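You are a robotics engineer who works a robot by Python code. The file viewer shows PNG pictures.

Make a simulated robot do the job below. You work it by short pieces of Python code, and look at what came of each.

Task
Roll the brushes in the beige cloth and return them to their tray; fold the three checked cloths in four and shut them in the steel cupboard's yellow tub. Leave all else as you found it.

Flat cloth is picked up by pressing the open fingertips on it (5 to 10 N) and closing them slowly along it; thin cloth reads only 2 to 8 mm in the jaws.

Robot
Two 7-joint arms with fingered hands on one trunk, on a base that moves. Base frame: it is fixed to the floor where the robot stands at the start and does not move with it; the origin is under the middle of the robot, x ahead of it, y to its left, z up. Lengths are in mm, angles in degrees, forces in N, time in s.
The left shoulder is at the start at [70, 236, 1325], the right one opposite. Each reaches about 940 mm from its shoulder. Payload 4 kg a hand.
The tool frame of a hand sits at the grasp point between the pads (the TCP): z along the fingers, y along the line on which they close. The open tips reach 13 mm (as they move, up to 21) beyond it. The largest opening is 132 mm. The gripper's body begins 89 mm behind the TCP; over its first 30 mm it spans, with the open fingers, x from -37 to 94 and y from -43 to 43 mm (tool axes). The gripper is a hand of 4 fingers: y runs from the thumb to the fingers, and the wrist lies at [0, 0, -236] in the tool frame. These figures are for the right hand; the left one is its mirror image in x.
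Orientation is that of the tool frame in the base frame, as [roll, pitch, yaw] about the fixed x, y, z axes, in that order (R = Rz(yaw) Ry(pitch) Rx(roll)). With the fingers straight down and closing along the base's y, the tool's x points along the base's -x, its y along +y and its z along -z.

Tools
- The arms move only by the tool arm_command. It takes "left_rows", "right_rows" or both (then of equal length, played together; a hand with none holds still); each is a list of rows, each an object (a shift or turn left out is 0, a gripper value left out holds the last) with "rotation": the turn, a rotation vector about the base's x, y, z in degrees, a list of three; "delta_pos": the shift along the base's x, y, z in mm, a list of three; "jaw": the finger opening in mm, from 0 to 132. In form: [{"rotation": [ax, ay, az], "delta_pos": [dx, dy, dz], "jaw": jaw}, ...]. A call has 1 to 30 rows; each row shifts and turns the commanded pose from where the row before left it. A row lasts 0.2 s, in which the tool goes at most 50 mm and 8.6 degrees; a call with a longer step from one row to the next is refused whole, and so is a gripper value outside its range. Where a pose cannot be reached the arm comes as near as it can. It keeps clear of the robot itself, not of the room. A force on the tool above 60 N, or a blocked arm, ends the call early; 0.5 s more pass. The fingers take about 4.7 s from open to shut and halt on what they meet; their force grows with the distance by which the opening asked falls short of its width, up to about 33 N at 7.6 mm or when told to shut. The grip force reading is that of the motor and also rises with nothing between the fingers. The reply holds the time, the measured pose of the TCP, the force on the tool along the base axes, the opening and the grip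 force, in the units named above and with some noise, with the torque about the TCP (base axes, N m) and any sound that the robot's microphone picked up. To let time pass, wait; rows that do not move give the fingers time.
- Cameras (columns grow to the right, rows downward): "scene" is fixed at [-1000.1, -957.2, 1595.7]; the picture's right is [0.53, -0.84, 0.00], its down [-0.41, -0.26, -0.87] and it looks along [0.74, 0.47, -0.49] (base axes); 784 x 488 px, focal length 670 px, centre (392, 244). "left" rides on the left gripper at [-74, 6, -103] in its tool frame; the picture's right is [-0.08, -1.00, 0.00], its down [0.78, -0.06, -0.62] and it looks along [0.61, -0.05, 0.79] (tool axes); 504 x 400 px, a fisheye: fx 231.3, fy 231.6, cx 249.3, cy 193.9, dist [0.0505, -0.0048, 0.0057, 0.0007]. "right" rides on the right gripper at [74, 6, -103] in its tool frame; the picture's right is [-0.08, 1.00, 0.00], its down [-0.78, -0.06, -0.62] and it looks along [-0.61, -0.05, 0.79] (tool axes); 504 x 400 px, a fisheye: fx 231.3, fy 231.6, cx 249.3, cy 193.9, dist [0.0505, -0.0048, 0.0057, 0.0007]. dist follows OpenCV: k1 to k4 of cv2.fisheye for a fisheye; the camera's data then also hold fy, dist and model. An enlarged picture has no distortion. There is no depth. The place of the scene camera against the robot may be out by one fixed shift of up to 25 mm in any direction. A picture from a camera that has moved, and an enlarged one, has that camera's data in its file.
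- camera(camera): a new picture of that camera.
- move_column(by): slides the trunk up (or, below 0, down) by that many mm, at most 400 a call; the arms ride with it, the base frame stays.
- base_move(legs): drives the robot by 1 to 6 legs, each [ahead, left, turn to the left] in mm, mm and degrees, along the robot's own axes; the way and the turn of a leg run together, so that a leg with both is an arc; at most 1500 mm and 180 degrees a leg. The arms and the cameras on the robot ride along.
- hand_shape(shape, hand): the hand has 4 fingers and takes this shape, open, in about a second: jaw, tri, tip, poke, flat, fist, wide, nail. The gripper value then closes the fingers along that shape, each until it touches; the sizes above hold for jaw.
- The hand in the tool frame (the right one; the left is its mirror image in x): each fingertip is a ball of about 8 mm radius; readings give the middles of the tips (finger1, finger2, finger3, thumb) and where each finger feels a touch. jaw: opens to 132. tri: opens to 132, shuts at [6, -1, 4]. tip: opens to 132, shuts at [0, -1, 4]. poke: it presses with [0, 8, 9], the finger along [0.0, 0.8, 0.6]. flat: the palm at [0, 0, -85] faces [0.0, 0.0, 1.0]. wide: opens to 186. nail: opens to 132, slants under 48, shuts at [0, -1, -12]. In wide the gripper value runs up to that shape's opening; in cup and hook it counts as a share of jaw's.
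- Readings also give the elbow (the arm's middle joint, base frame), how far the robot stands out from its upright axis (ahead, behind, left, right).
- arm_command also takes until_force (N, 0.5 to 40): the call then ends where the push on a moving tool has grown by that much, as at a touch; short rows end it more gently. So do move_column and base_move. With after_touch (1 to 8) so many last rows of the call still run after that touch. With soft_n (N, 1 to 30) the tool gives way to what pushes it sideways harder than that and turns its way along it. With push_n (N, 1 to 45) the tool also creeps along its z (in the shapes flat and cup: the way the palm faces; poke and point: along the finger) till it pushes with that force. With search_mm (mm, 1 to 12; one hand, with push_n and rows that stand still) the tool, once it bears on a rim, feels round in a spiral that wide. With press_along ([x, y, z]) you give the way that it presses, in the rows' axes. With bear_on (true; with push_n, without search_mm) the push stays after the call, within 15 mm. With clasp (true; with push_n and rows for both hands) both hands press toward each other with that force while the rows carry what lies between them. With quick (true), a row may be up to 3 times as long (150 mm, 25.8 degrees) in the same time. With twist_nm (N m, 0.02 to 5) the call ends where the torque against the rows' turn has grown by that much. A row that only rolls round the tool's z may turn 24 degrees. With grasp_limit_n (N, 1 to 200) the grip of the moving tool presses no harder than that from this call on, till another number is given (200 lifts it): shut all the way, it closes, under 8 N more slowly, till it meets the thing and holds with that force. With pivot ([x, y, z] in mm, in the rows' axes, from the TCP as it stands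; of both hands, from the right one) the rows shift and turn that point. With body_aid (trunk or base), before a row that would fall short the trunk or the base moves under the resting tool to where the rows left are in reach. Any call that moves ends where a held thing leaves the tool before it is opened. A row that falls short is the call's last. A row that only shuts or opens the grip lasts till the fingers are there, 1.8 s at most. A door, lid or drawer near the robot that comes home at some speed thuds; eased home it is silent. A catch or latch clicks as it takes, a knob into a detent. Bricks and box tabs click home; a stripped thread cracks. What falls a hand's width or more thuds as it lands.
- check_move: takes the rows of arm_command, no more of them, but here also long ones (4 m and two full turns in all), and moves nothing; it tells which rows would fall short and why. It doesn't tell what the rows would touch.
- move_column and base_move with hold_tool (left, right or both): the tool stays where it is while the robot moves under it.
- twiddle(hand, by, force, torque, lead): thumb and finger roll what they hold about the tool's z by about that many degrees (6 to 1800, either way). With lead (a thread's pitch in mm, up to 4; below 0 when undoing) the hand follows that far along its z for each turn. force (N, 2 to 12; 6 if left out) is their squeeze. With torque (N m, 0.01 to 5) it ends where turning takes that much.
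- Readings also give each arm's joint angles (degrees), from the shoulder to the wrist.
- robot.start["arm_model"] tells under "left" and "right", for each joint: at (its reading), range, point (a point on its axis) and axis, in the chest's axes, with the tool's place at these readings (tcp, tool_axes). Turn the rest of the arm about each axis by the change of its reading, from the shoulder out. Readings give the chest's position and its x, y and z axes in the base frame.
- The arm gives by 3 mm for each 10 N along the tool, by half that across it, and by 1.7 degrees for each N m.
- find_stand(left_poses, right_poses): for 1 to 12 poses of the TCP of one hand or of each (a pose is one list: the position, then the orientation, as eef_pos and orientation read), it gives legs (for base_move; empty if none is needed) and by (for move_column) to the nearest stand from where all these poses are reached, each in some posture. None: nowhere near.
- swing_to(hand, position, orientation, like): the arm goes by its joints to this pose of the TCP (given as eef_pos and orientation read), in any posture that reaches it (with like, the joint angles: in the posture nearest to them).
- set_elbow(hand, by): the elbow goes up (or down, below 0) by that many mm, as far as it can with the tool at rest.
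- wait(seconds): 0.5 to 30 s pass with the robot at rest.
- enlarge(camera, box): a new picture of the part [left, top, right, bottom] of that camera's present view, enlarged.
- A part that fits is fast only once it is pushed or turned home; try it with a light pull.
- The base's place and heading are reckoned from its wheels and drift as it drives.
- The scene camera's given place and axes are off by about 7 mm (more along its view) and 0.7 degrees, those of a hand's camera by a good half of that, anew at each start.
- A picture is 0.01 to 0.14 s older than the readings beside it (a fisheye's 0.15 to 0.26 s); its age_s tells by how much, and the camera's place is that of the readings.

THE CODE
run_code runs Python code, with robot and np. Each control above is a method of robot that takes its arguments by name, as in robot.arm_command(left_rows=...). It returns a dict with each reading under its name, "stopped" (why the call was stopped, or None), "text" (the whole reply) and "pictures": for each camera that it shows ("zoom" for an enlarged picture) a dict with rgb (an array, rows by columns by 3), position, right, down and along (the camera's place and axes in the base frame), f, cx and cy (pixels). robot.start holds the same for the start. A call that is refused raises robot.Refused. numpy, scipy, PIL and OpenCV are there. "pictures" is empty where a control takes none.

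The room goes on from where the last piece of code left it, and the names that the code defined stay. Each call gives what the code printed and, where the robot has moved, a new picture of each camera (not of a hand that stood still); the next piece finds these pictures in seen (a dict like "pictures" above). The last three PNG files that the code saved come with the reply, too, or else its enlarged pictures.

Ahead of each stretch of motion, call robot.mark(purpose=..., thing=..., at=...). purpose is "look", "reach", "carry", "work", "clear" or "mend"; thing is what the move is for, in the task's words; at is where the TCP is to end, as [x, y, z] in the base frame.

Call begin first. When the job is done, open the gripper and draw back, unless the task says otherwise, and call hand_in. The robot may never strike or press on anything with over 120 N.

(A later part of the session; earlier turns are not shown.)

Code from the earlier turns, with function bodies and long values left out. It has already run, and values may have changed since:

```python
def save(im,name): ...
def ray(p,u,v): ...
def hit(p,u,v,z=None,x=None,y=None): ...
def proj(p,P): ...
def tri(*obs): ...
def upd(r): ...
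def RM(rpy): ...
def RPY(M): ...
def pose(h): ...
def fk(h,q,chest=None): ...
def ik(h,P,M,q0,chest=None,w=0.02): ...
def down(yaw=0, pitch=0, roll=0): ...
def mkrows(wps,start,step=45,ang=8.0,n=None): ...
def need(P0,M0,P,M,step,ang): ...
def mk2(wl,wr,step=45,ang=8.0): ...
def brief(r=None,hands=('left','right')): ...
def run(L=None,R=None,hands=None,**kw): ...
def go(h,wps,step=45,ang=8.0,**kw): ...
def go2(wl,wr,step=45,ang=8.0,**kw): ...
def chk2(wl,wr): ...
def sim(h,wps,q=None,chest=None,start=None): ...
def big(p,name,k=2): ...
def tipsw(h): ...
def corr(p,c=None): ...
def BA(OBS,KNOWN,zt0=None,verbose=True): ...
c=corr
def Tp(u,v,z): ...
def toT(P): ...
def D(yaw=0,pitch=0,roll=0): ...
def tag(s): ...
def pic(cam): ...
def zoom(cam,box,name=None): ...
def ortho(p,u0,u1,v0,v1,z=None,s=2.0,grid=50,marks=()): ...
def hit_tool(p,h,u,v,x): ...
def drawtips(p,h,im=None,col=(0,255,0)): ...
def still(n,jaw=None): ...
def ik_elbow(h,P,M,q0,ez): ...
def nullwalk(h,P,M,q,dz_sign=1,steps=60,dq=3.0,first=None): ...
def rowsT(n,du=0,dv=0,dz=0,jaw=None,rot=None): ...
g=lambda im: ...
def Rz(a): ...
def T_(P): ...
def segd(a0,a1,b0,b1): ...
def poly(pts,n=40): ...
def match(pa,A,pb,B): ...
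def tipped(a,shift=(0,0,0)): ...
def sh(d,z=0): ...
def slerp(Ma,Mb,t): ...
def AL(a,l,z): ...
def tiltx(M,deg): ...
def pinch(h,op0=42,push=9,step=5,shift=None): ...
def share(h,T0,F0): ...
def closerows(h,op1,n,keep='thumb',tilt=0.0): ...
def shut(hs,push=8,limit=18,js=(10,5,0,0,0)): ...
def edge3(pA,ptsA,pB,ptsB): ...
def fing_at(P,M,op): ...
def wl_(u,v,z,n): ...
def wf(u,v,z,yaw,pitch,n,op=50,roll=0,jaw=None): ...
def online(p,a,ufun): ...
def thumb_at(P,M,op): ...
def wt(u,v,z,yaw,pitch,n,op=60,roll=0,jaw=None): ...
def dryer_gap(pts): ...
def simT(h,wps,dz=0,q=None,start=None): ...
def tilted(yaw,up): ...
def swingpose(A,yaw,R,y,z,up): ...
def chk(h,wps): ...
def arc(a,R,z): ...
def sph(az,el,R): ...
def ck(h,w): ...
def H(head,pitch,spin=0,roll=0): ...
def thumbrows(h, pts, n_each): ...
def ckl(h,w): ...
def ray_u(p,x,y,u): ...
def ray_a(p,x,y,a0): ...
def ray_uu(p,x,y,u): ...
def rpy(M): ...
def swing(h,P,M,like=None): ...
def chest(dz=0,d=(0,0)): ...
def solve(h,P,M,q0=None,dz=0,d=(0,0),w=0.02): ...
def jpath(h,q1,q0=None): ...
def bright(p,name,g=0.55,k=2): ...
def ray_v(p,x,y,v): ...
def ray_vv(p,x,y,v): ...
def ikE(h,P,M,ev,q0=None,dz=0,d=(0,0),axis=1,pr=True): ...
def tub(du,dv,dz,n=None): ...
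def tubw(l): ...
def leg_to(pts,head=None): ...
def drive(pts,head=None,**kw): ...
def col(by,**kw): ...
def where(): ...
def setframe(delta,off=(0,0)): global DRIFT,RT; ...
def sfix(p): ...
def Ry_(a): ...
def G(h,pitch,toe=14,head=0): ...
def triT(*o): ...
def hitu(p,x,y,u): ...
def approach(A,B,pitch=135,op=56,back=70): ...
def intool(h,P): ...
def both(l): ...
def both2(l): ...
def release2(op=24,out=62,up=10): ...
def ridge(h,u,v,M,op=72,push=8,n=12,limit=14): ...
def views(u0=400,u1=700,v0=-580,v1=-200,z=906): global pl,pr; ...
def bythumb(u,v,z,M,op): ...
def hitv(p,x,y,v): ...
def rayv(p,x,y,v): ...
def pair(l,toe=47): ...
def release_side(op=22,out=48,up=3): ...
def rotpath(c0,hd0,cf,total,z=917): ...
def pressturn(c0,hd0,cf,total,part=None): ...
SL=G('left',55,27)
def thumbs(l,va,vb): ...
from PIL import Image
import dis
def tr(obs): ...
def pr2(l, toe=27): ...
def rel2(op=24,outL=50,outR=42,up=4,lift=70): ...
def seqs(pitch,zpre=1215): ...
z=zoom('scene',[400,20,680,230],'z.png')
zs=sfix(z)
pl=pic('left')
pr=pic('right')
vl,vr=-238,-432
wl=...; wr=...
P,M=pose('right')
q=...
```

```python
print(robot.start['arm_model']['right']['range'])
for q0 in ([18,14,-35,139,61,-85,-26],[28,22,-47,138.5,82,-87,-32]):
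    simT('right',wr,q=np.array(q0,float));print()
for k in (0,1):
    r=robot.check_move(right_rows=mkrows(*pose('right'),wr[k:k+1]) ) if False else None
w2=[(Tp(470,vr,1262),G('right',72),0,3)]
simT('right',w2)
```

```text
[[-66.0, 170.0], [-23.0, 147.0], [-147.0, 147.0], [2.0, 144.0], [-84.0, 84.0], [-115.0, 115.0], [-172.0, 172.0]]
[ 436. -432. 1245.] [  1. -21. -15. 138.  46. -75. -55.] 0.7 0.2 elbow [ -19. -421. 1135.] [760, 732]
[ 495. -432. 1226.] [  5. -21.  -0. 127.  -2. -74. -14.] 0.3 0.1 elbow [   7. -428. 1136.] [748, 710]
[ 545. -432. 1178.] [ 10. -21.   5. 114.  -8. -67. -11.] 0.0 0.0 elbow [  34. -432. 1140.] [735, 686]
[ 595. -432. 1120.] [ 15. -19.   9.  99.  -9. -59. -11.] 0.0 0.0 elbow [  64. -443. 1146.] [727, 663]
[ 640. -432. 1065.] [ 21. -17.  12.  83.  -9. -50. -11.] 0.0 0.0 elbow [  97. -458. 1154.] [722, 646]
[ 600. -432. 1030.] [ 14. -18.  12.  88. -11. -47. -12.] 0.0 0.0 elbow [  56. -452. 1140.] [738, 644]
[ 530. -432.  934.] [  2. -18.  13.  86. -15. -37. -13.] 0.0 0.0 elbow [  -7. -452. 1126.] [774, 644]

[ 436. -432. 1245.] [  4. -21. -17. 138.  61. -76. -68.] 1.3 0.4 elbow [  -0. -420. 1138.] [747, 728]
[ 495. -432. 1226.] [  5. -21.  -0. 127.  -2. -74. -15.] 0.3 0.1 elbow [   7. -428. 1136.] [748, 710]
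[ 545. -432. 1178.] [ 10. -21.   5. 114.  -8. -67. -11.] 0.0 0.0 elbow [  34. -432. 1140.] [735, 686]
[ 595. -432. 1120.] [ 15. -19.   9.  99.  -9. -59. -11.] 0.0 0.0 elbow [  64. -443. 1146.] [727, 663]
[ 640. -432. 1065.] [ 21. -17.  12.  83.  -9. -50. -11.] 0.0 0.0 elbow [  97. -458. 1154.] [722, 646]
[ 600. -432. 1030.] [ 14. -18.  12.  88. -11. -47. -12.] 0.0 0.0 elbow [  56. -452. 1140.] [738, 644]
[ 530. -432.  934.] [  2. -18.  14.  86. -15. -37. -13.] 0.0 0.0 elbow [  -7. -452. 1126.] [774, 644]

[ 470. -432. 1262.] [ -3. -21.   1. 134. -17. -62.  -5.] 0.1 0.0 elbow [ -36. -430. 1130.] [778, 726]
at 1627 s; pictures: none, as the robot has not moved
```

```python
def laypath(dv,du=0,toe=14):
    a_,b_=vl+dv,vr+dv
    return pair([(436+du,a_,b_,1275,66,toe,0,4),(436+du,a_,b_,1245,66,toe,0,3),(495+du,a_,b_,1226,62,toe,0,3),(545+du,a_,b_,1178,58,toe,0,3),(595+du,a_,b_,1120,56,toe,0,3),(640+du,a_,b_,1065,55,toe,0,3),(600+du,a_,b_,1030,55,toe,0,3),(530+du,a_,b_,934,54,toe,0,3)])
for dv_,du_ in ((-70,0),(-110,0),(-70,50),(-110,50)):
    wl,wr=laypath(dv_,du_)
    print(dv_,du_);simT('right',[wr[0],wr[1],wr[2],wr[-1]]);r=chk2(wl,wr)
```

```text
-70 0
[ 436. -502. 1275.] [ 12. -21.  -3. 141.  73. -88. -87.] 0.4 0.1 elbow [  48. -426. 1147.] [722, 722]
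[ 436. -502. 1245.] [ 13. -21.  -2. 139.  82. -89. -97.] 7.7 1.9 elbow [  50. -427. 1147.] [722, 722]
[ 495. -502. 1226.] [ 22. -21.   3. 126.  82. -89. -97.] 12.2 3.0 elbow [  99. -429. 1166.] [698, 698]
[ 530. -502.  934.] [  82.  -21.  145.   85.   24.  -58. -159.] 10.4 2.5 elbow [ 272. -441. 1384.] [706, 694]
left hand would fall short: row 4 (row 4: joint 5, 7 at its end (1 is at the shoulder); short by 10.0 mm and 1.0 degrees; another posture of the arm reaches the last pose; with body_aid the robot looks for a place from which the rows are in reach)
right hand would fall short: row 4, 5, 6, 7, 8, 9, 10, 11, 12, 13, 14, 15, 16, 17, 18, 19, 20, 21, 22, 23, 24, 25 (row 4: the arm would meet the robot's body; short by 18.0 mm and 1.0 degrees; another posture of the arm reaches the last pose; with body_aid the robot looks for a place from which the rows are in reach)
left fingertips at the last pose, as now bent (base frame): [[496.0, -370.0, 932.0], [515.0, -350.0, 937.0], [509.0, -326.0, 926.0], [502.0, -348.0, 930.0]]
right fingertips at the last pose, as now bent (base frame): [[485.0, -517.0, 931.0], [500.0, -539.0, 936.0], [489.0, -562.0, 924.0], [487.0, -539.0, 926.0]]
-110 0
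[ 436. -542. 1275.] [ 16. -21.   7. 140.  69. -95. -89.] 0.1 0.0 elbow [  66. -431. 1151.] [716, 716]
[ 436. -542. 1245.] [  16.  -21.    9.  138.   82.  -96. -103.] 3.8 1.0 elbow [  68. -432. 1151.] [716, 716]
[ 495. -542. 1226.] [  25.  -21.   13.  125.   82.  -94. -104.] 7.9 2.0 elbow [ 114. -433. 1173.] [695, 695]
[ 530. -542.  934.] [  82.  -19.  145.   86.   25.  -59. -161.] 0.0 0.0 elbow [ 277. -454. 1385.] [716, 708]
left hand would fall short: row 3, 4 (row 3: joint 5, 7 at its end (1 is at the shoulder); short by 29.0 mm and 1.0 degrees; another posture of the arm reaches the last pose; with body_aid the robot looks for a place from which the rows are in reach)
right hand would fall short: row 4, 5, 6, 7, 8, 9, 10, 11, 12, 13, 14, 15, 16, 17, 18, 19, 20, 21, 22, 23, 24, 25 (row 4: the arm would meet the robot's body; short by 6.0 mm and 0.0 degrees; another posture of the arm reaches the last pose; with body_aid the robot looks for a place from which the rows are in reach)
left fingertips at the last pose, as now bent (base frame): [[493.0, -410.0, 932.0], [512.0, -390.0, 937.0], [506.0, -366.0, 926.0], [499.0, -388.0, 930.0]]
right fingertips at the last pose, as now bent (base frame): [[482.0, -557.0, 931.0], [497.0, -579.0, 936.0], [486.0, -602.0, 924.0], [484.0, -579.0, 926.0]]
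-70 50
[ 486. -502. 1275.] [ 23. -21.   1. 131.  82. -88. -97.] 4.8 1.2 elbow [ 102. -428. 1169.] [696, 696]
[ 486. -502. 1245.] [ 21. -21.   2. 130.  82. -89. -98.] 14.3 3.6 elbow [  94. -428. 1165.] [700, 700]
[ 545. -502. 1226.] [ 30. -21.   7. 116.  82. -88. -99.] 21.6 5.1 elbow [ 140. -430. 1191.] [682, 682]
[ 580. -502.  934.] [  81.  -21.  145.   76.   17.  -50. -151.] 2.2 0.4 elbow [ 272. -441. 1380.] [704, 683]
right hand would fall short: row 3, 4, 5, 6, 7, 8, 9, 10, 11, 12, 13, 14, 15, 16, 17, 18, 19, 20, 21, 22, 23, 24, 25 (row 3: the arm would meet the robot's body; short by 21.0 mm and 1.0 degrees; another posture of the arm reaches the last pose; with body_aid the robot looks for a place from which the rows are in reach)
left fingertips at the last pose, as now bent (base frame): [[546.0, -374.0, 932.0], [565.0, -354.0, 937.0], [559.0, -330.0, 926.0], [552.0, -352.0, 930.0]]
right fingertips at the last pose, as now bent (base frame): [[535.0, -521.0, 931.0], [550.0, -543.0, 936.0], [539.0, -566.0, 924.0], [537.0, -543.0, 926.0]]
-110 50
[ 486. -542. 1275.] [  25.  -21.   10.  130.   82.  -94. -103.] 0.7 0.2 elbow [ 116. -432. 1175.] [693, 693]
[ 486. -542. 1245.] [  24.  -21.   12.  129.   82.  -95. -105.] 10.0 2.5 elbow [ 110. -433. 1171.] [696, 696]
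[ 545. -542. 1226.] [  34.  -21.   17.  115.   82.  -92. -106.] 16.7 4.0 elbow [ 154. -435. 1200.] [681, 681]
[ 580. -542.  934.] [  81.  -16.  145.   76.   23.  -51. -159.] 0.0 0.0 elbow [ 281. -472. 1380.] [727, 713]
right hand would fall short: row 3, 4, 5, 6, 7, 8, 9, 10, 11, 12, 13, 14, 15, 16, 17, 18, 19, 20, 21, 22, 23, 24, 25 (row 3: the arm would meet the robot's body; short by 28.0 mm and 1.0 degrees; another posture of the arm reaches the last pose; with body_aid the robot looks for a place from which the rows are in reach)
left fingertips at the last pose, as now bent (base frame): [[543.0, -414.0, 932.0], [562.0, -394.0, 937.0], [556.0, -370.0, 926.0], [549.0, -392.0, 930.0]]
right fingertips at the last pose, as now bent (base frame): [[532.0, -561.0, 931.0], [547.0, -583.0, 936.0], [536.0, -606.0, 924.0], [534.0, -583.0, 926.0]]
at 1627 s; pictures: scene
```

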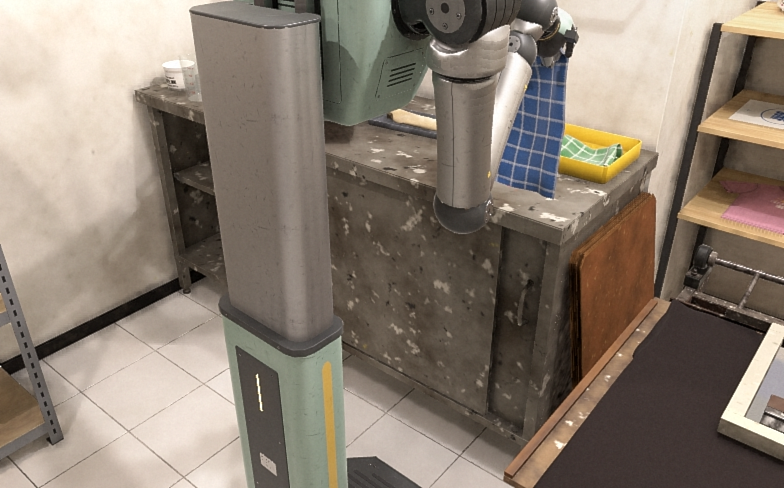

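```python
import io,contextlib
def quiet(f,*a,**k):
    s=io.StringIO()
    with contextlib.redirect_stdout(s): o=f(*a,**k)
    return o,s.getvalue()
for p_,toe,u_,z_ in ((85,14,470,1370),(90,14,500,1390),(85,30,470,1370),(90,30,500,1370),(80,35,480,1330),(95,30,520,1380)):
    w=[(Tp(u_,vr,z_),G('right',p_,toe),0,4)]
    o,t=quiet(simT,'right',w);print((p_,toe,u_,z_),t.strip())
    q=np.array([float(x) for x in t.split('[')[2].split(']')[0].split()])
    for ev in (-640,-720,-780):
        q,t2=quiet(ikE,'right',w[0][0],w[0][1],ev,q);print('     ',ev,t2.strip())
```

```text
(85, 14, 470, 1370) [ 470. -432. 1370.] [  4. -19.  -1. 139. -17. -60.  -3.] 0.1 0.0 elbow [ 1.00e+00 -4.41e+02  1.13e+03] [761, 738]
      -640 [ 11.  16. -19. 139.   4. -60.  17.] 0.0 elbow [  42. -640. 1131.] wrist [ 242. -489. 1390.]
      -720 [ 18.  32. -31. 139.  14. -60.  26.] 0.0 elbow [  72. -720. 1175.] wrist [ 242. -489. 1390.]
      -780 [ 30.  45. -47. 139.  24. -61.  35.] 0.0 elbow [ 104. -780. 1241.] wrist [ 242. -489. 1390.]
(90, 14, 500, 1390) [ 500. -432. 1390.] [  8. -19.   1. 134. -19. -54.  -4.] 0.0 0.0 elbow [  25. -438. 1136.] [744, 725]
      -640 [ 14.  16. -19. 134.   4. -54.  17.] 0.0 elbow [  63. -640. 1138.] wrist [ 271. -489. 1390.]
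      -720 [ 22.  32. -32. 134.  15. -54.  26.] 0.0 elbow [  91. -720. 1184.] wrist [ 271. -489. 1390.]
      -780 [ 35.  45. -50. 134.  25. -55.  36.] 0.0 elbow [ 122. -780. 1254.] wrist [ 271. -489. 1390.]
(85, 30, 470, 1370) [ 470. -432. 1370.] [  29.  -21.   -1.  136.   82. -105. -101.] 21.1 5.4 elbow [ 131. -426. 1187.] [683, 683]
      -640 [  38.   18.  -30.  129.  150. -118. -120.] 0.0 elbow [ 180. -640. 1209.] wrist [ 266. -550. 1388.]
      -720 [  53.   33.  -54.  129.  169. -122. -111.] 0.0 elbow [ 206. -720. 1288.] wrist [ 266. -550. 1388.]
      -780 [  79.   41.  -89.  128.  188. -123. -100.] 32.25 elbow [ 230. -754. 1403.] wrist [ 266. -553. 1388.]
(90, 30, 500, 1370) [ 500. -432. 1370.] [  34.  -21.    4.  131.   82. -108. -106.] 37.4 9.6 elbow [ 154. -428. 1203.] [676, 676]
      -640 [  39.   17.  -29.  120.  159. -129. -132.] 0.0 elbow [ 185. -640. 1214.] wrist [ 295. -550. 1370.]
      -720 [  55.   34.  -55.  119.  177. -132. -119.] 0.0 elbow [ 210. -720. 1295.] wrist [ 295. -550. 1370.]
      -780 [  78.   40.  -88.  119.  194. -132. -107.] 46.83 elbow [ 233. -749. 1397.] wrist [ 295. -553. 1370.]
(80, 35, 480, 1330) [ 480. -432. 1330.] [  29.  -21.    6.  129.   82. -113. -105.] 20.2 5.3 elbow [ 133. -430. 1186.] [684, 684]
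      -640 [  34.   17.  -26.  122.  144. -130. -119.] 0.0 elbow [ 163. -640. 1194.] wrist [ 289. -568. 1364.]
      -720 [  47.   33.  -49.  121.  162. -135. -109.] 0.0 elbow [ 188. -720. 1263.] wrist [ 289. -568. 1364.]
      -780 [  75.   42.  -89.  120.  185. -137.  -96.] 17.46 elbow [ 222. -761. 1386.] wrist [ 289. -569. 1364.]
(95, 30, 520, 1380) [ 520. -432. 1380.] [  38.  -21.    9.  128.   82. -112. -111.] 49.4 12.5 elbow [ 173. -430. 1218.] [673, 673]
      -640 [  41.   17.  -28.  113.  164. -138. -139.] 0.0 elbow [ 192. -640. 1221.] wrist [ 316. -550. 1362.]
      -720 [  57.   34.  -58.  112.  183. -140. -123.] 0.0 elbow [ 217. -720. 1306.] wrist [ 316. -550. 1362.]
      -780 [  78.   39.  -88.  113.  198. -138. -111.] 63.12 elbow [ 236. -744. 1397.] wrist [ 315. -553. 1362.]
at 1627 s; pictures: none, as the robot has not moved
```

```python
Pw=P-236*M[:,2]
def qof(t): return np.array([float(x) for x in t.strip().split('\n')[-1].split('[')[2].split(']')[0].split()])
for q0 in (None,[18,14,-35,139,61,-85,-26]):
  for toe in (20,14,8,0,-8):
    out=[]
    for p_ in (62,72,85):
        Mx=G('right',p_,toe)
        o,t=quiet(simT,'right',[(Pw+236*Mx[:,2],Mx,0,6)],q=None if q0 is None else np.array(q0,float));out.append(qof(t).astype(int).tolist())
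    print(q0 is not None,toe,out)
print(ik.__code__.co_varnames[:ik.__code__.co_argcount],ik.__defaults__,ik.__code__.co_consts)
```

```text
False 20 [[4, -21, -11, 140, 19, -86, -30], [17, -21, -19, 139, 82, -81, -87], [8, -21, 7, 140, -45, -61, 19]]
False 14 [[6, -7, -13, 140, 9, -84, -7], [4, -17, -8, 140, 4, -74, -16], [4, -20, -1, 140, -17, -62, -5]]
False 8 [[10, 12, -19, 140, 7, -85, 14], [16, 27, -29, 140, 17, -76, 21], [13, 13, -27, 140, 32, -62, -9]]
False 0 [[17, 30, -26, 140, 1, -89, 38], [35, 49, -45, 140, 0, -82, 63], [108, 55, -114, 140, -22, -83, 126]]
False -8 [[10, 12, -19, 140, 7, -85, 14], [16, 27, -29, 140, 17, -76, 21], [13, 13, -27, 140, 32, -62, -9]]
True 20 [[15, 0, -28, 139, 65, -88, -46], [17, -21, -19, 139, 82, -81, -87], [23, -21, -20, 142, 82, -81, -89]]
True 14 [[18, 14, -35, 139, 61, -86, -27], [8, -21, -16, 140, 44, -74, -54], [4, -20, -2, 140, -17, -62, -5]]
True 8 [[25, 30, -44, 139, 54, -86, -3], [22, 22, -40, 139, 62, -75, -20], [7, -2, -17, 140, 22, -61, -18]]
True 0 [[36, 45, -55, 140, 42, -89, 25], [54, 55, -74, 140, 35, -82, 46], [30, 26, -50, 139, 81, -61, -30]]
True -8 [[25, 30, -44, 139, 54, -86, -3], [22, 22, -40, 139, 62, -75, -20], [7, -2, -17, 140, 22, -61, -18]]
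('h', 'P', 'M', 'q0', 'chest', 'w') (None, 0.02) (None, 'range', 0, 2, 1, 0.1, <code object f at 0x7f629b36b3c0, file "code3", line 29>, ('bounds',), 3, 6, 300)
at 1627 s; pictures: none, as the robot has not moved
```

```python
pts=[(436,1275,64,4),(436,1245,64,3),(495,1226,62,3),(545,1178,58,3),(595,1120,56,3),(640,1065,55,3),(600,1030,55,3),(530,934,54,3)]
for toes in ([2,2,4,8,12,14,14,14],[0.1,0.1,2,6,10,14,14,14],[5,5,6,8,12,14,14,14]):
    wl=[(Tp(u,vl,z_),G('left',p_),0,n) for u,z_,p_,n in pts]
    wr=[(Tp(u,vr,z_),G('right',p_,t),0,n) for (u,z_,p_,n),t in zip(pts,toes)]
    print(toes);simT('right',wr);r=chk2(wl,wr)
```

```text
[2, 2, 4, 8, 12, 14, 14, 14]
[ 436. -432. 1275.] [ 33.  39. -48. 139.  -7. -90.  66.] 0.1 0.1 elbow [ 126. -753. 1231.] [958, 719]
[ 436. -432. 1245.] [ 41.  45. -59. 137. -14. -86.  83.] 0.1 0.0 elbow [ 139. -779. 1269.] [966, 706]
[ 495. -432. 1226.] [ 34.  39. -46. 127. -18. -77.  75.] 0.1 0.0 elbow [ 130. -751. 1232.] [957, 686]
[ 545. -432. 1178.] [ 32.  35. -41. 114. -24. -64.  75.] 0.0 0.0 elbow [ 131. -734. 1218.] [947, 672]
[ 595. -432. 1120.] [ 34.  33. -44.  99. -20. -50.  70.] 0.0 0.0 elbow [ 142. -721. 1218.] [937, 659]
[ 640. -432. 1065.] [ 37.  28. -47.  83. -16. -38.  65.] 0.0 0.0 elbow [ 161. -695. 1217.] [912, 648]
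[ 600. -432. 1030.] [ 32.  31. -50.  88.  -9. -38.  63.] 0.0 0.0 elbow [ 132. -710. 1203.] [930, 644]
[ 530. -432.  934.] [ 22.  32. -57.  87.   5. -32.  58.] 0.0 0.0 elbow [  85. -714. 1178.] [943, 644]
every row is in reach
left fingertips at the last pose, as now bent (base frame): [[502.0, -300.0, 932.0], [521.0, -281.0, 937.0], [514.0, -256.0, 926.0], [508.0, -278.0, 930.0]]
right fingertips at the last pose, as now bent (base frame): [[491.0, -447.0, 931.0], [506.0, -469.0, 936.0], [495.0, -492.0, 924.0], [493.0, -469.0, 926.0]]
[0.1, 0.1, 2, 6, 10, 14, 14, 14]
[ 436. -432. 1275.] [ 36.  39. -50. 138. -10. -92.  71.] 0.1 0.0 elbow [ 137. -751. 1237.] [956, 713]
[ 436. -432. 1245.] [ 42.  44. -59. 137. -17. -89.  86.] 0.1 0.0 elbow [ 146. -772. 1267.] [964, 699]
[ 495. -432. 1226.] [ 37.  39. -50. 126. -18. -79.  78.] 0.0 0.0 elbow [ 141. -752. 1243.] [956, 679]
[ 545. -432. 1178.] [ 35.  36. -45. 114. -23. -66.  78.] 0.0 0.0 elbow [ 141. -737. 1229.] [948, 665]
[ 595. -432. 1120.] [ 37.  34. -49.  99. -18. -52.  73.] 0.0 0.0 elbow [ 151. -726. 1230.] [939, 652]
[ 640. -432. 1065.] [ 39.  30. -51.  83. -16. -37.  69.] 0.0 0.0 elbow [ 166. -702. 1227.] [918, 648]
[ 600. -432. 1030.] [ 34.  33. -54.  88.  -9. -38.  67.] 0.0 0.0 elbow [ 139. -717. 1213.] [934, 643]
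[ 530. -432.  934.] [ 25.  33. -61.  87.   6. -32.  61.] 0.0 0.0 elbow [  94. -720. 1186.] [945, 644]
every row is in reach
left fingertips at the last pose, as now bent (base frame): [[502.0, -300.0, 932.0], [521.0, -281.0, 937.0], [514.0, -256.0, 926.0], [508.0, -278.0, 930.0]]
right fingertips at the last pose, as now bent (base frame): [[491.0, -447.0, 931.0], [506.0, -469.0, 936.0], [495.0, -492.0, 924.0], [493.0, -469.0, 926.0]]
[5, 5, 6, 8, 12, 14, 14, 14]
[ 436. -432. 1275.] [ 28.  38. -43. 140.  -1. -85.  57.] 0.2 0.1 elbow [ 106. -750. 1214.] [959, 729]
[ 436. -432. 1245.] [ 39.  47. -58. 138.  -7. -82.  76.] 0.2 0.1 elbow [ 126. -789. 1268.] [968, 715]
[ 495. -432. 1226.] [ 28.  37. -40. 127. -15. -74.  68.] 0.1 0.0 elbow [ 112. -742. 1212.] [954, 693]
[ 545. -432. 1178.] [ 28.  32. -36. 114. -22. -65.  68.] 0.0 0.0 elbow [ 119. -718. 1199.] [939, 672]
[ 595. -432. 1120.] [ 30.  30. -38.  99. -20. -51.  64.] 0.0 0.0 elbow [ 131. -706. 1200.] [927, 659]
[ 640. -432. 1065.] [ 34.  26. -41.  83. -17. -39.  59.] 0.0 0.0 elbow [ 151. -682. 1202.] [901, 648]
[ 600. -432. 1030.] [ 28.  28. -43.  88. -10. -39.  58.] 0.0 0.0 elbow [ 120. -696. 1188.] [922, 644]
[ 530. -432.  934.] [ 18.  29. -50.  87.   4. -32.  52.] 0.0 0.0 elbow [  70. -702. 1164.] [939, 644]
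every row is in reach
left fingertips at the last pose, as now bent (base frame): [[502.0, -300.0, 932.0], [521.0, -281.0, 937.0], [514.0, -256.0, 926.0], [508.0, -278.0, 930.0]]
right fingertips at the last pose, as now bent (base frame): [[491.0, -447.0, 931.0], [506.0, -469.0, 936.0], [495.0, -492.0, 924.0], [493.0, -469.0, 926.0]]
at 1627 s; pictures: scene
```

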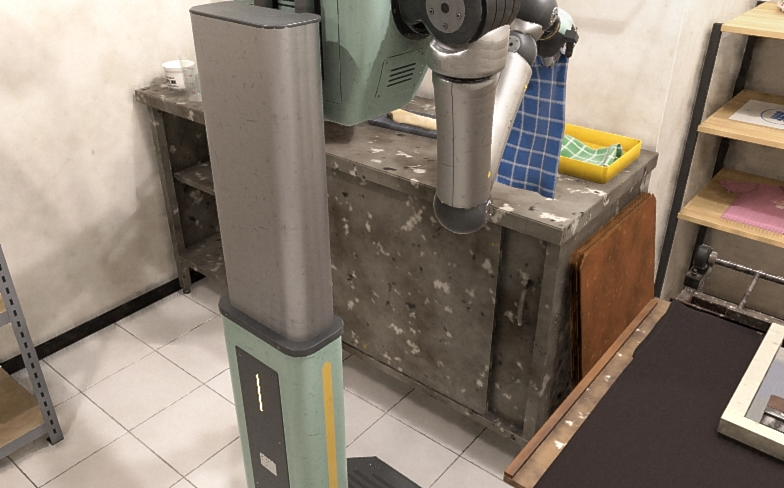

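```python
pts=[(440,1275,64,4),(446,1243,64,3),(505,1218,62,3),(556,1168,58,3),(603,1114,56,3),(643,1066,55,3)];toes=[3,3,5,8,12,14]
wl=[(Tp(u,vl,z_),G('left',p_),0,n) for u,z_,p_,n in pts]
wr=[(Tp(u,vr,z_),G('right',p_,t),0,n) for (u,z_,p_,n),t in zip(pts,toes)]
r=chk2(wl,wr);assert 'short' not in r['text']
robot.mark(purpose='work',thing='blue checked cloth',at=[float(x) for x in wl[-1][0]])
r=go2(wl,wr)
where()
z=zoom('scene',[420,90,660,240],'z.png');zs=sfix(z)
views(400,700,-500,-180,906)
```

```text
every row is in reach
left fingertips at the last pose, as now bent (base frame): [[614.0, -310.0, 1064.0], [634.0, -290.0, 1069.0], [627.0, -266.0, 1057.0], [621.0, -288.0, 1062.0]]
right fingertips at the last pose, as now bent (base frame): [[603.0, -457.0, 1063.0], [618.0, -479.0, 1068.0], [608.0, -502.0, 1056.0], [606.0, -479.0, 1057.0]]
l p [620.9, -289.1, 1067.1] o [124.0, 8.1, 73.8] F [-0.6, -2.5, -0.4] op 0.0 g 11.8 q [62, 31, -85, 81, -12, -35, 95]
r p [605.3, -481.6, 1066.3] o [124.3, -7.7, 97.1] F [0.1, 2.7, -0.3] op 0.0 g 12.0 q [34, 26, -42, 84, -17, -40, 60]
  > left joints allow a turn about the tool's z of: [320.0, -170.0]
  > right joints allow a turn about the tool's z of: [120.0, -310.0]
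  > stops so far: 4, the hardest at 64 N
L [ 642.1 -238.4 1067.1] R [ 642.  -431.5 1066.3] eL [ 217.   70. 1309.] eR [ 152. -685. 1205.] ch [-120. -320. 1456.] 04:18
at 1631 s; pictures: scene, right, left, z.png, o.png
```

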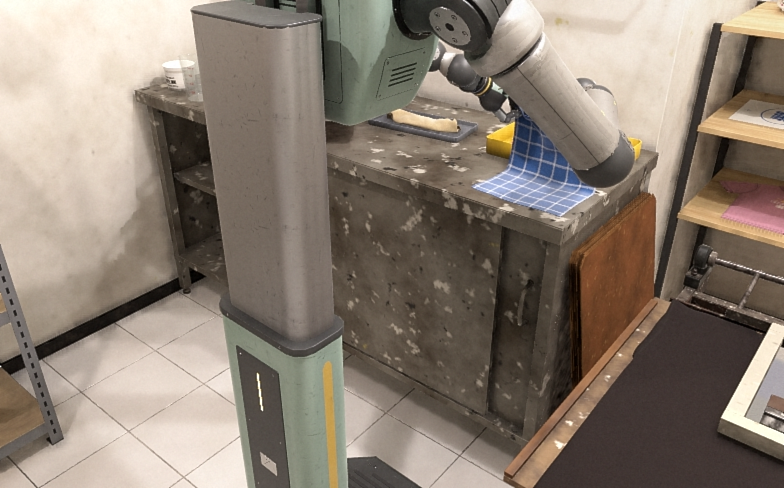

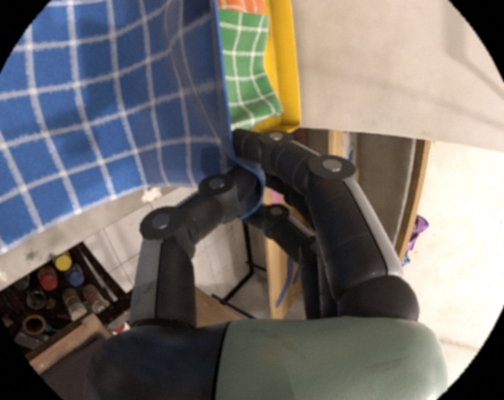

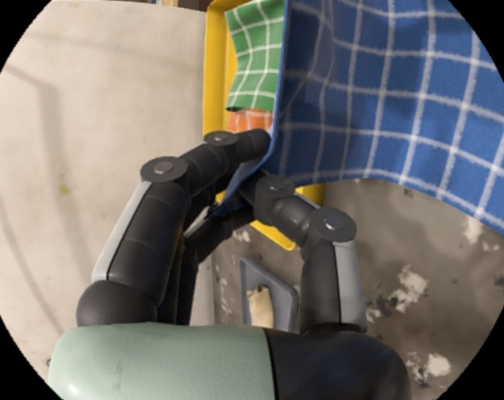

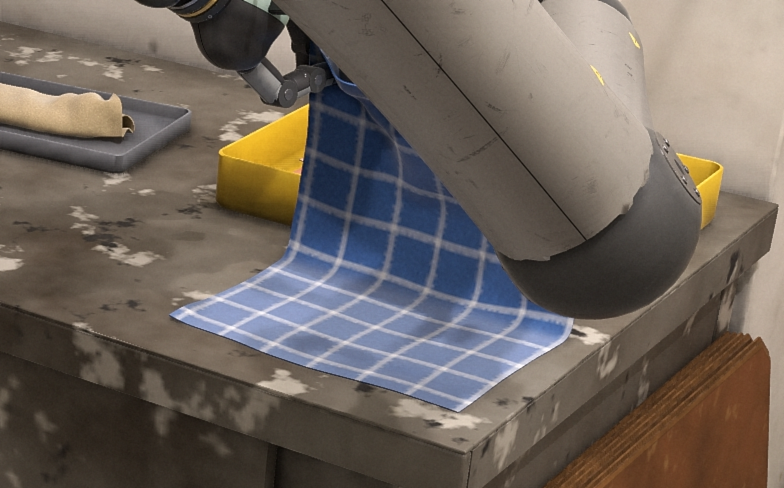

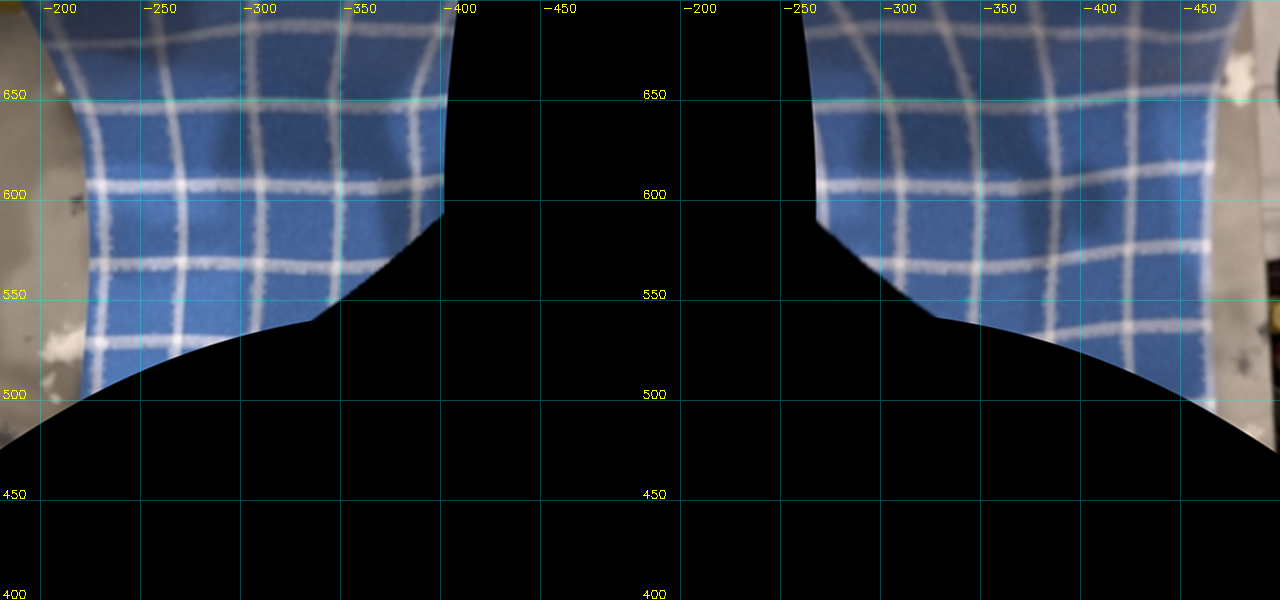

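```python
for nm,x,y in (('NL',169,315),('NR',460,412),('l1',186,312),('l2',215,297),('l3',247,281),('l4',278,266),('top corner',470,452),('front',100,335)):
    print(nm,np.round(T_(hit(c(zs),x,y,z=906))))
```

```text
NL [ 459. -252.  906.]
NR [ 451. -504.  906.]
l1 [ 472. -259.  906.]
l2 [ 512. -261.  906.]
l3 [ 555. -264.  906.]
l4 [ 597. -268.  906.]
top corner [ 400. -537.  906.]
front [ 395. -232.  906.]
at 1631 s; pictures: none, as the robot has not moved
```

```python
wl,wr=pair([(625,-240,-434,1045,55,14,0,2),(575,-243,-437,1005,55,14,0,3),(535,-246,-440,960,54,14,0,3),(520,-246,-440,936,54,14,0,3)])
r=chk2(wl,wr);assert 'short' not in r['text']
robot.mark(purpose='work',thing='blue checked cloth',at=[float(x) for x in wl[-1][0]])
r=go2(wl,wr)
where()
z=zoom('scene',[440,120,640,240],'z.png');zs=sfix(z)
views(400,700,-500,-180,906)
```

```text
every row is in reach
left fingertips at the last pose, as now bent (base frame): [[492.0, -308.0, 933.0], [511.0, -288.0, 938.0], [505.0, -264.0, 927.0], [498.0, -285.0, 931.0]]
right fingertips at the last pose, as now bent (base frame): [[481.0, -456.0, 933.0], [496.0, -478.0, 938.0], [485.0, -501.0, 926.0], [483.0, -478.0, 927.0]]
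l p [498.0, -287.6, 935.8] o [125.3, 8.1, 74.2] F [-0.2, -1.6, -0.1] op 0.0 g 11.9 q [50, 32, -99, 86, 14, -40, 86]
r p [482.2, -481.0, 936.0] o [124.8, -8.3, 96.9] F [0.6, 1.8, 0.5] op 0.0 g 12.6 q [17, 32, -50, 89, 5, -32, 52]
  > left joints allow a turn about the tool's z of: [300.0, -170.0]
  > right joints allow a turn about the tool's z of: [160.0, -290.0]
  > stops so far: 4, the hardest at 64 N
L [ 519.5 -246.7  935.8] R [ 519.2 -440.8  936. ] eL [ 173.   77. 1252.] eR [  58. -715. 1167.] ch [-121. -320. 1457.] 04:18
at 1634 s; pictures: scene, right, left, z.png, o.png
```

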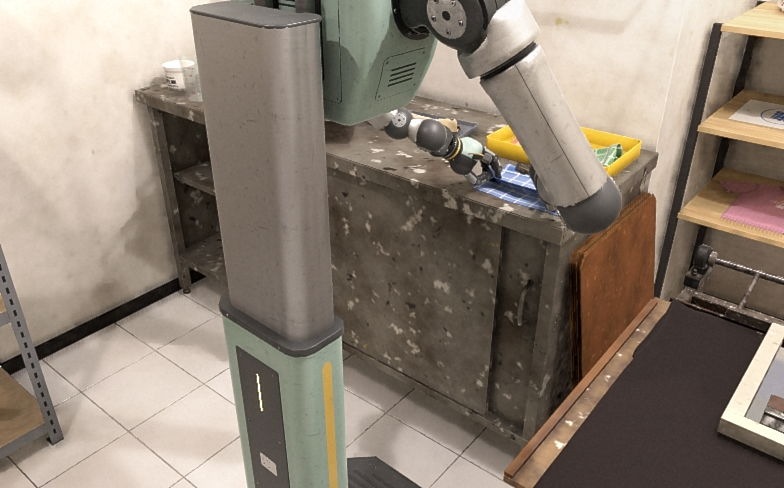

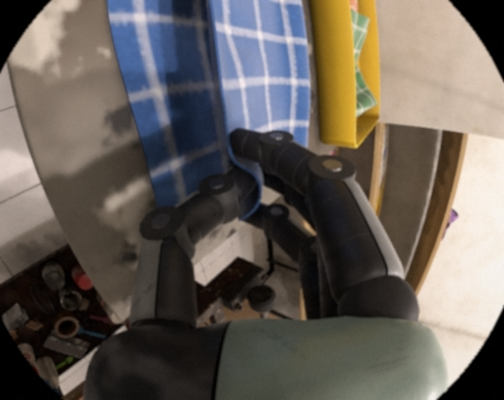

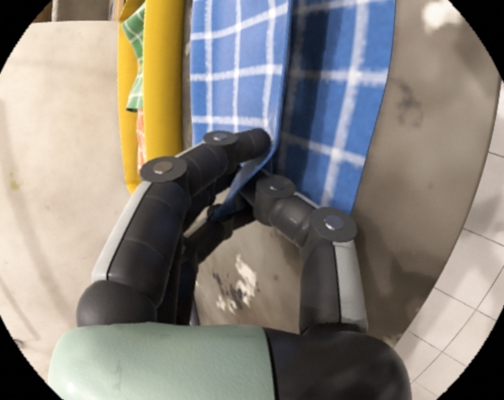

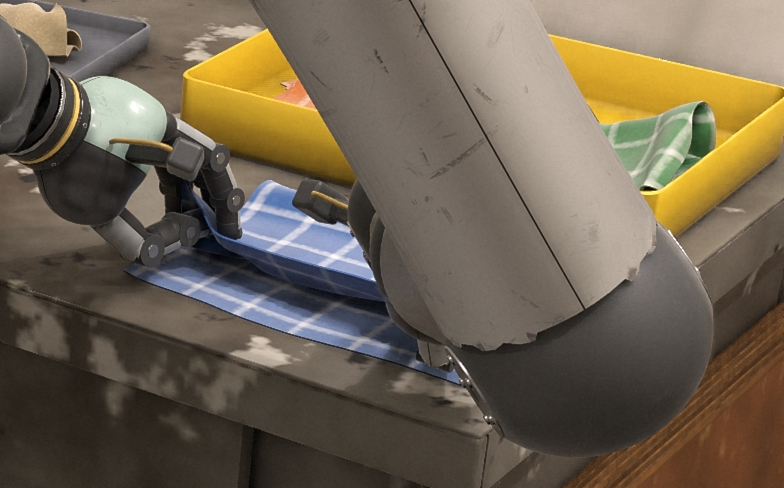

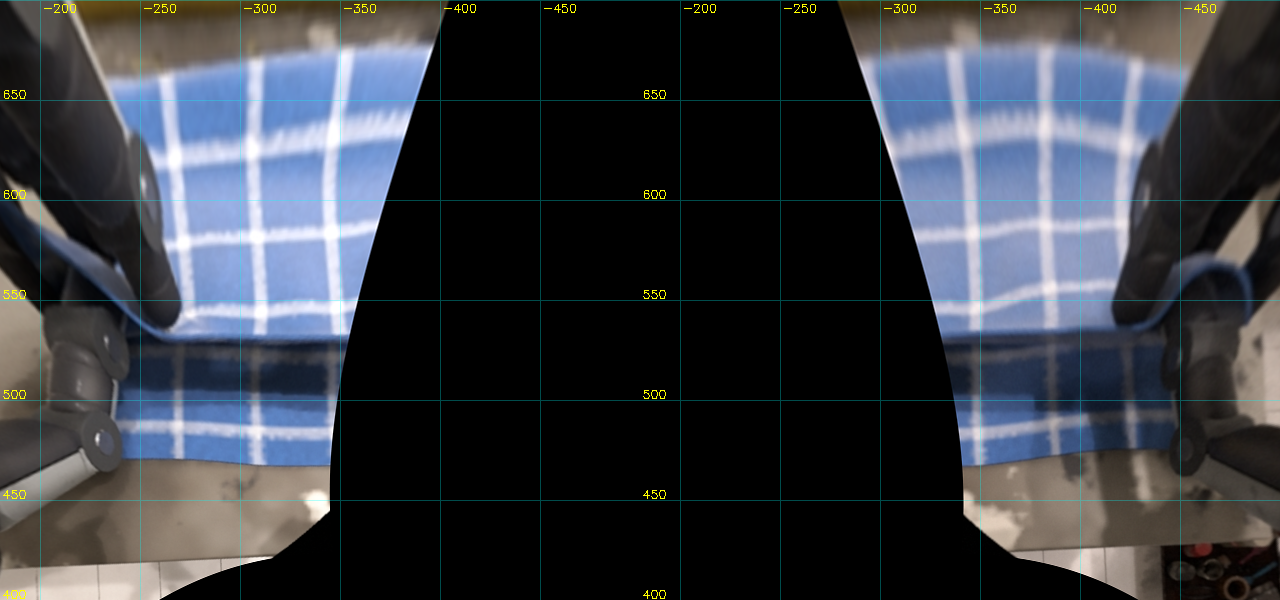

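```python
wl,wr=rel2(op=22,outL=48,outR=48,up=3,lift=60)
r=chk2(wl,wr);assert 'short' not in r['text']
robot.mark(purpose='clear',thing='blue checked cloth',at=[float(x) for x in wl[-1][0]])
r=go2(wl,wr)
where()
z=zoom('scene',[440,120,640,240],'z.png');zs=sfix(z)
views(400,700,-500,-180,909)
dis.dis(pressturn)
```

```text
every row is in reach
left fingertips at the last pose, as now bent (base frame): [[504.0, -245.0, 1003.0], [523.0, -226.0, 1007.0], [516.0, -201.0, 996.0], [510.0, -223.0, 1000.0]]
right fingertips at the last pose, as now bent (base frame): [[483.0, -519.0, 1003.0], [497.0, -542.0, 1007.0], [486.0, -565.0, 995.0], [484.0, -542.0, 996.0]]
l p [510.2, -222.4, 1004.9] o [125.3, 8.0, 74.1] F [-0.3, 0.4, 0.2] op 31.8 g 0.0 q [55, 45, -96, 98, 5, -39, 90]
r p [485.4, -542.2, 1004.6] o [124.8, -8.3, 96.9] F [0.1, -0.1, 0.1] op 31.0 g 0.0 q [17, 42, -43, 100, -7, -34, 62]
  > left joints allow a turn about the tool's z of: [300.0, -170.0]
  > right joints allow a turn about the tool's z of: [160.0, -290.0]
  > stops so far: 4, the hardest at 64 N
L [ 526.4 -180.8 1004.9] R [ 527.3 -501.5 1004.6] eL [ 156.  142. 1301.] eR [  53. -770. 1204.] ch [-121. -320. 1457.] 04:19
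  1           RESUME                   0

  2           LOAD_GLOBAL              1 (G + NULL)
              LOAD_CONST               1 ('right')
              LOAD_CONST               2 (0)
              LOAD_CONST               2 (0)
              LOAD_FAST                1 (hd0)
              CALL                     4
              STORE_FAST               5 (M0)

  3           LOAD_GLOBAL              3 (go + NULL)
              LOAD_CONST               1 ('right')
              LOAD_GLOBAL              5 (Tp + NULL)
              LOAD_FAST                0 (c0)
              LOAD_CONST               2 (0)
              BINARY_SUBSCR
              LOAD_FAST                0 (c0)
              LOAD_CONST               3 (1)
              BINARY_SUBSCR
              LOAD_CONST               4 (930)
              CALL                     3
              LOAD_FAST                5 (M0)
              LOAD_CONST               5 (120)
              LOAD_CONST               6 (3)
              BUILD_TUPLE              4
              BUILD_LIST               1
              CALL                     2
              STORE_FAST               6 (r)

  4           LOAD_GLOBAL              3 (go + NULL)
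              LOAD_CONST               1 ('right')
              LOAD_GLOBAL              5 (Tp + NULL)
              LOAD_FAST                0 (c0)
              LOAD_CONST               2 (0)
              BINARY_SUBSCR
              LOAD_FAST                0 (c0)
              LOAD_CONST               3 (1)
              BINARY_SUBSCR
              LOAD_CONST               7 (910)
              CALL                     3
              LOAD_FAST                5 (M0)
              LOAD_CONST               5 (120)
              LOAD_CONST               8 (4)
              BUILD_TUPLE              4
              BUILD_LIST               1
              LOAD_CONST               6 (3)
              LOAD_CONST               9 (('until_force',))
              CALL_KW                  3
              STORE_FAST               6 (r)

  5           LOAD_GLOBAL              7 (pose + NULL)
              LOAD_CONST               1 ('right')
              CALL                     1
              LOAD_CONST               2 (0)
              BINARY_SUBSCR
              LOAD_CONST              10 (2)
              BINARY_SUBSCR
              STORE_FAST               7 (z)
              LOAD_GLOBAL              9 (print + NULL)
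              LOAD_CONST              11 ('touch')
              LOAD_FAST                7 (z)
              CALL                     2
              POP_TOP

  6           LOAD_GLOBAL             11 (rotpath + NULL)
              LOAD_FAST_LOAD_FAST      1 (c0, hd0)
              LOAD_FAST_LOAD_FAST     35 (cf, total)
              LOAD_FAST                7 (z)
              CALL                     5
              STORE_FAST               8 (W)

  7           LOAD_GLOBAL              3 (go + NULL)
              LOAD_CONST               1 ('right')
              LOAD_FAST                8 (W)
              LOAD_CONST              12 (6)
              LOAD_CONST              13 (('push_n',))
              CALL_KW                  3
              STORE_FAST               6 (r)
              LOAD_GLOBAL             13 (where + NULL)
              CALL                     0
              POP_TOP
              LOAD_FAST                6 (r)
              RETURN_VALUE
at 1637 s; pictures: scene, right, left, z.png, o.png
```

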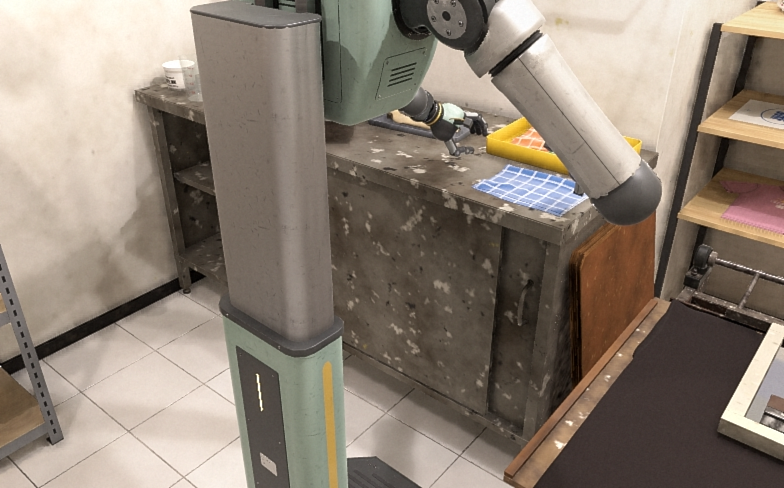

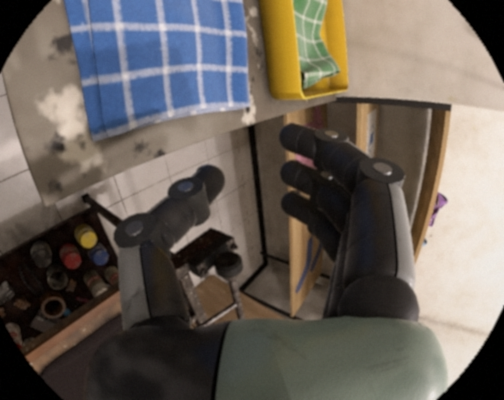

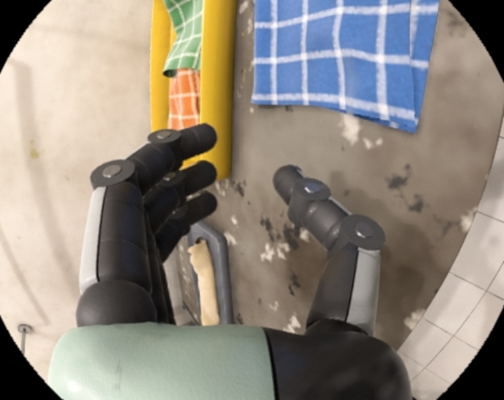

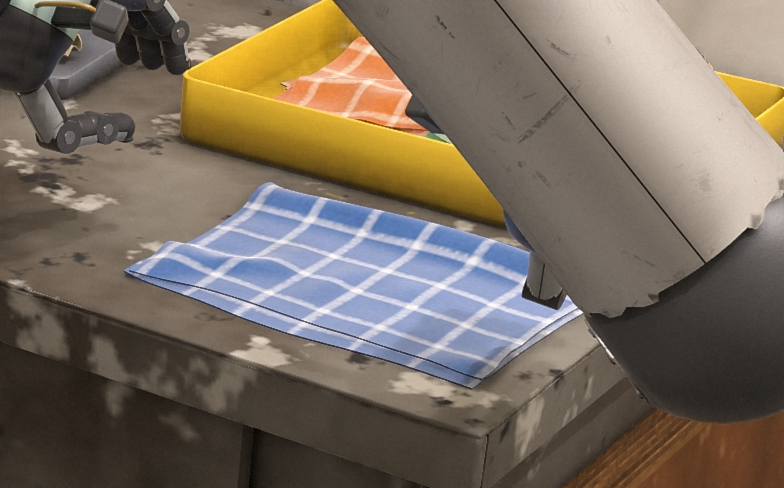

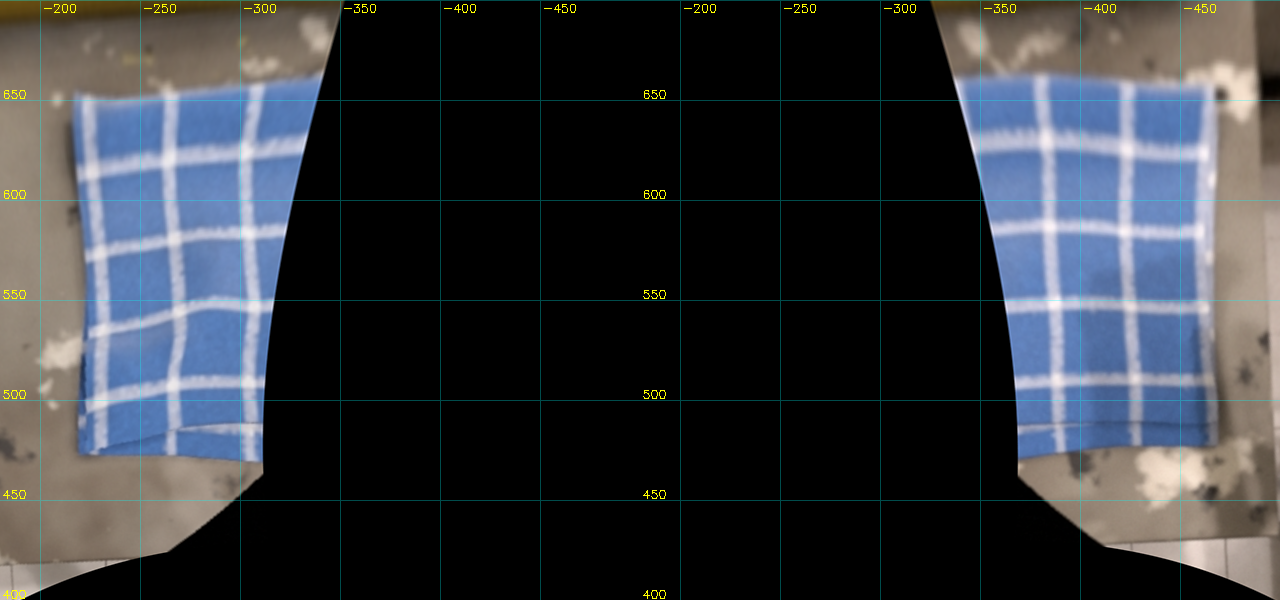

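```python
robot.mark(purpose='reach',thing='blue checked cloth',at=[float(x) for x in Tp(565,-343,930)])
drive([(-8,-305)])
M0=G('right',0,0,91.2)
wr=[(Tp(600,-410,1020),G('right',25,0,50),80),(Tp(565,-343,975),M0,120)]
wl=[(Tp(540,-150,1020),G('left',55,22),50),(Tp(420,-130,1010),SL,72)]
simT('right',wr+[(Tp(565,-343,915),M0,120),(Tp(540,-336,915),G('right',0,0,46),120),(Tp(518,-330,915),G('right',0,0,1),120)]);simT('left',wl)
r=chk2(wl,wr)
```

```text
l p [627.0, -214.0, 1004.2] o [125.4, 8.0, 74.2] F [-0.4, 0.3, 0.2] op 31.8 g 0.1 q [55, 45, -96, 99, 5, -39, 90]
r p [602.7, -533.4, 1003.9] o [125.3, -8.5, 97.0] F [0.3, -0.2, 0.1] op 31.0 g 0.0 q [17, 42, -43, 100, -8, -34, 63]
  > stops so far: 4, the hardest at 64 N
base T [  -8.7 -303.3] -3.7 chest [  -4.6 -303.5 1456.7]
[ 600. -410. 1020.] [ 47.  33. -50.  87. -72. -31.  70.] 0.0 0.0 elbow [ 306. -700. 1263.] [873, 656]
[ 565. -343.  975.] [ 68.  10. -83.  61. -82. -20.  48.] 0.0 0.0 elbow [ 392. -561. 1332.] [763, 517]
[ 565. -343.  915.] [ 65.   7. -86.  52. -74. -20.  41.] 0.0 0.0 elbow [ 383. -543. 1308.] [739, 500]
[ 540. -336.  915.] [ 59.   9. -77.  58. -79. -30.  88.] 0.0 0.0 elbow [ 369. -554. 1282.] [743, 490]
[ 518. -330.  915.] [ 55.  10. -72.  63. -82. -35. 136.] 0.0 0.0 elbow [ 358. -560. 1265.] [745, 482]
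[ 540. -150. 1020.] [  50.   58. -101.  115.   18.  -33.   79.] 0.0 0.0 elbow [ 213.  215. 1317.] [330, 252]
[ 420. -130. 1010.] [  40.   68. -108.  125.   35.  -23.   65.] 0.0 0.0 elbow [ 147.  247. 1328.] [361, 301]
every row is in reach
left fingertips at the last pose, as now bent (base frame): [[415.0, -187.0, 1034.0], [425.0, -167.0, 1028.0], [435.0, -147.0, 1022.0], [396.0, -164.0, 987.0]]
right fingertips at the last pose, as now bent (base frame): [[514.0, -363.0, 970.0], [537.0, -364.0, 969.0], [560.0, -365.0, 970.0], [534.0, -414.0, 971.0]]
at 1639 s; pictures: scene, right, left
```

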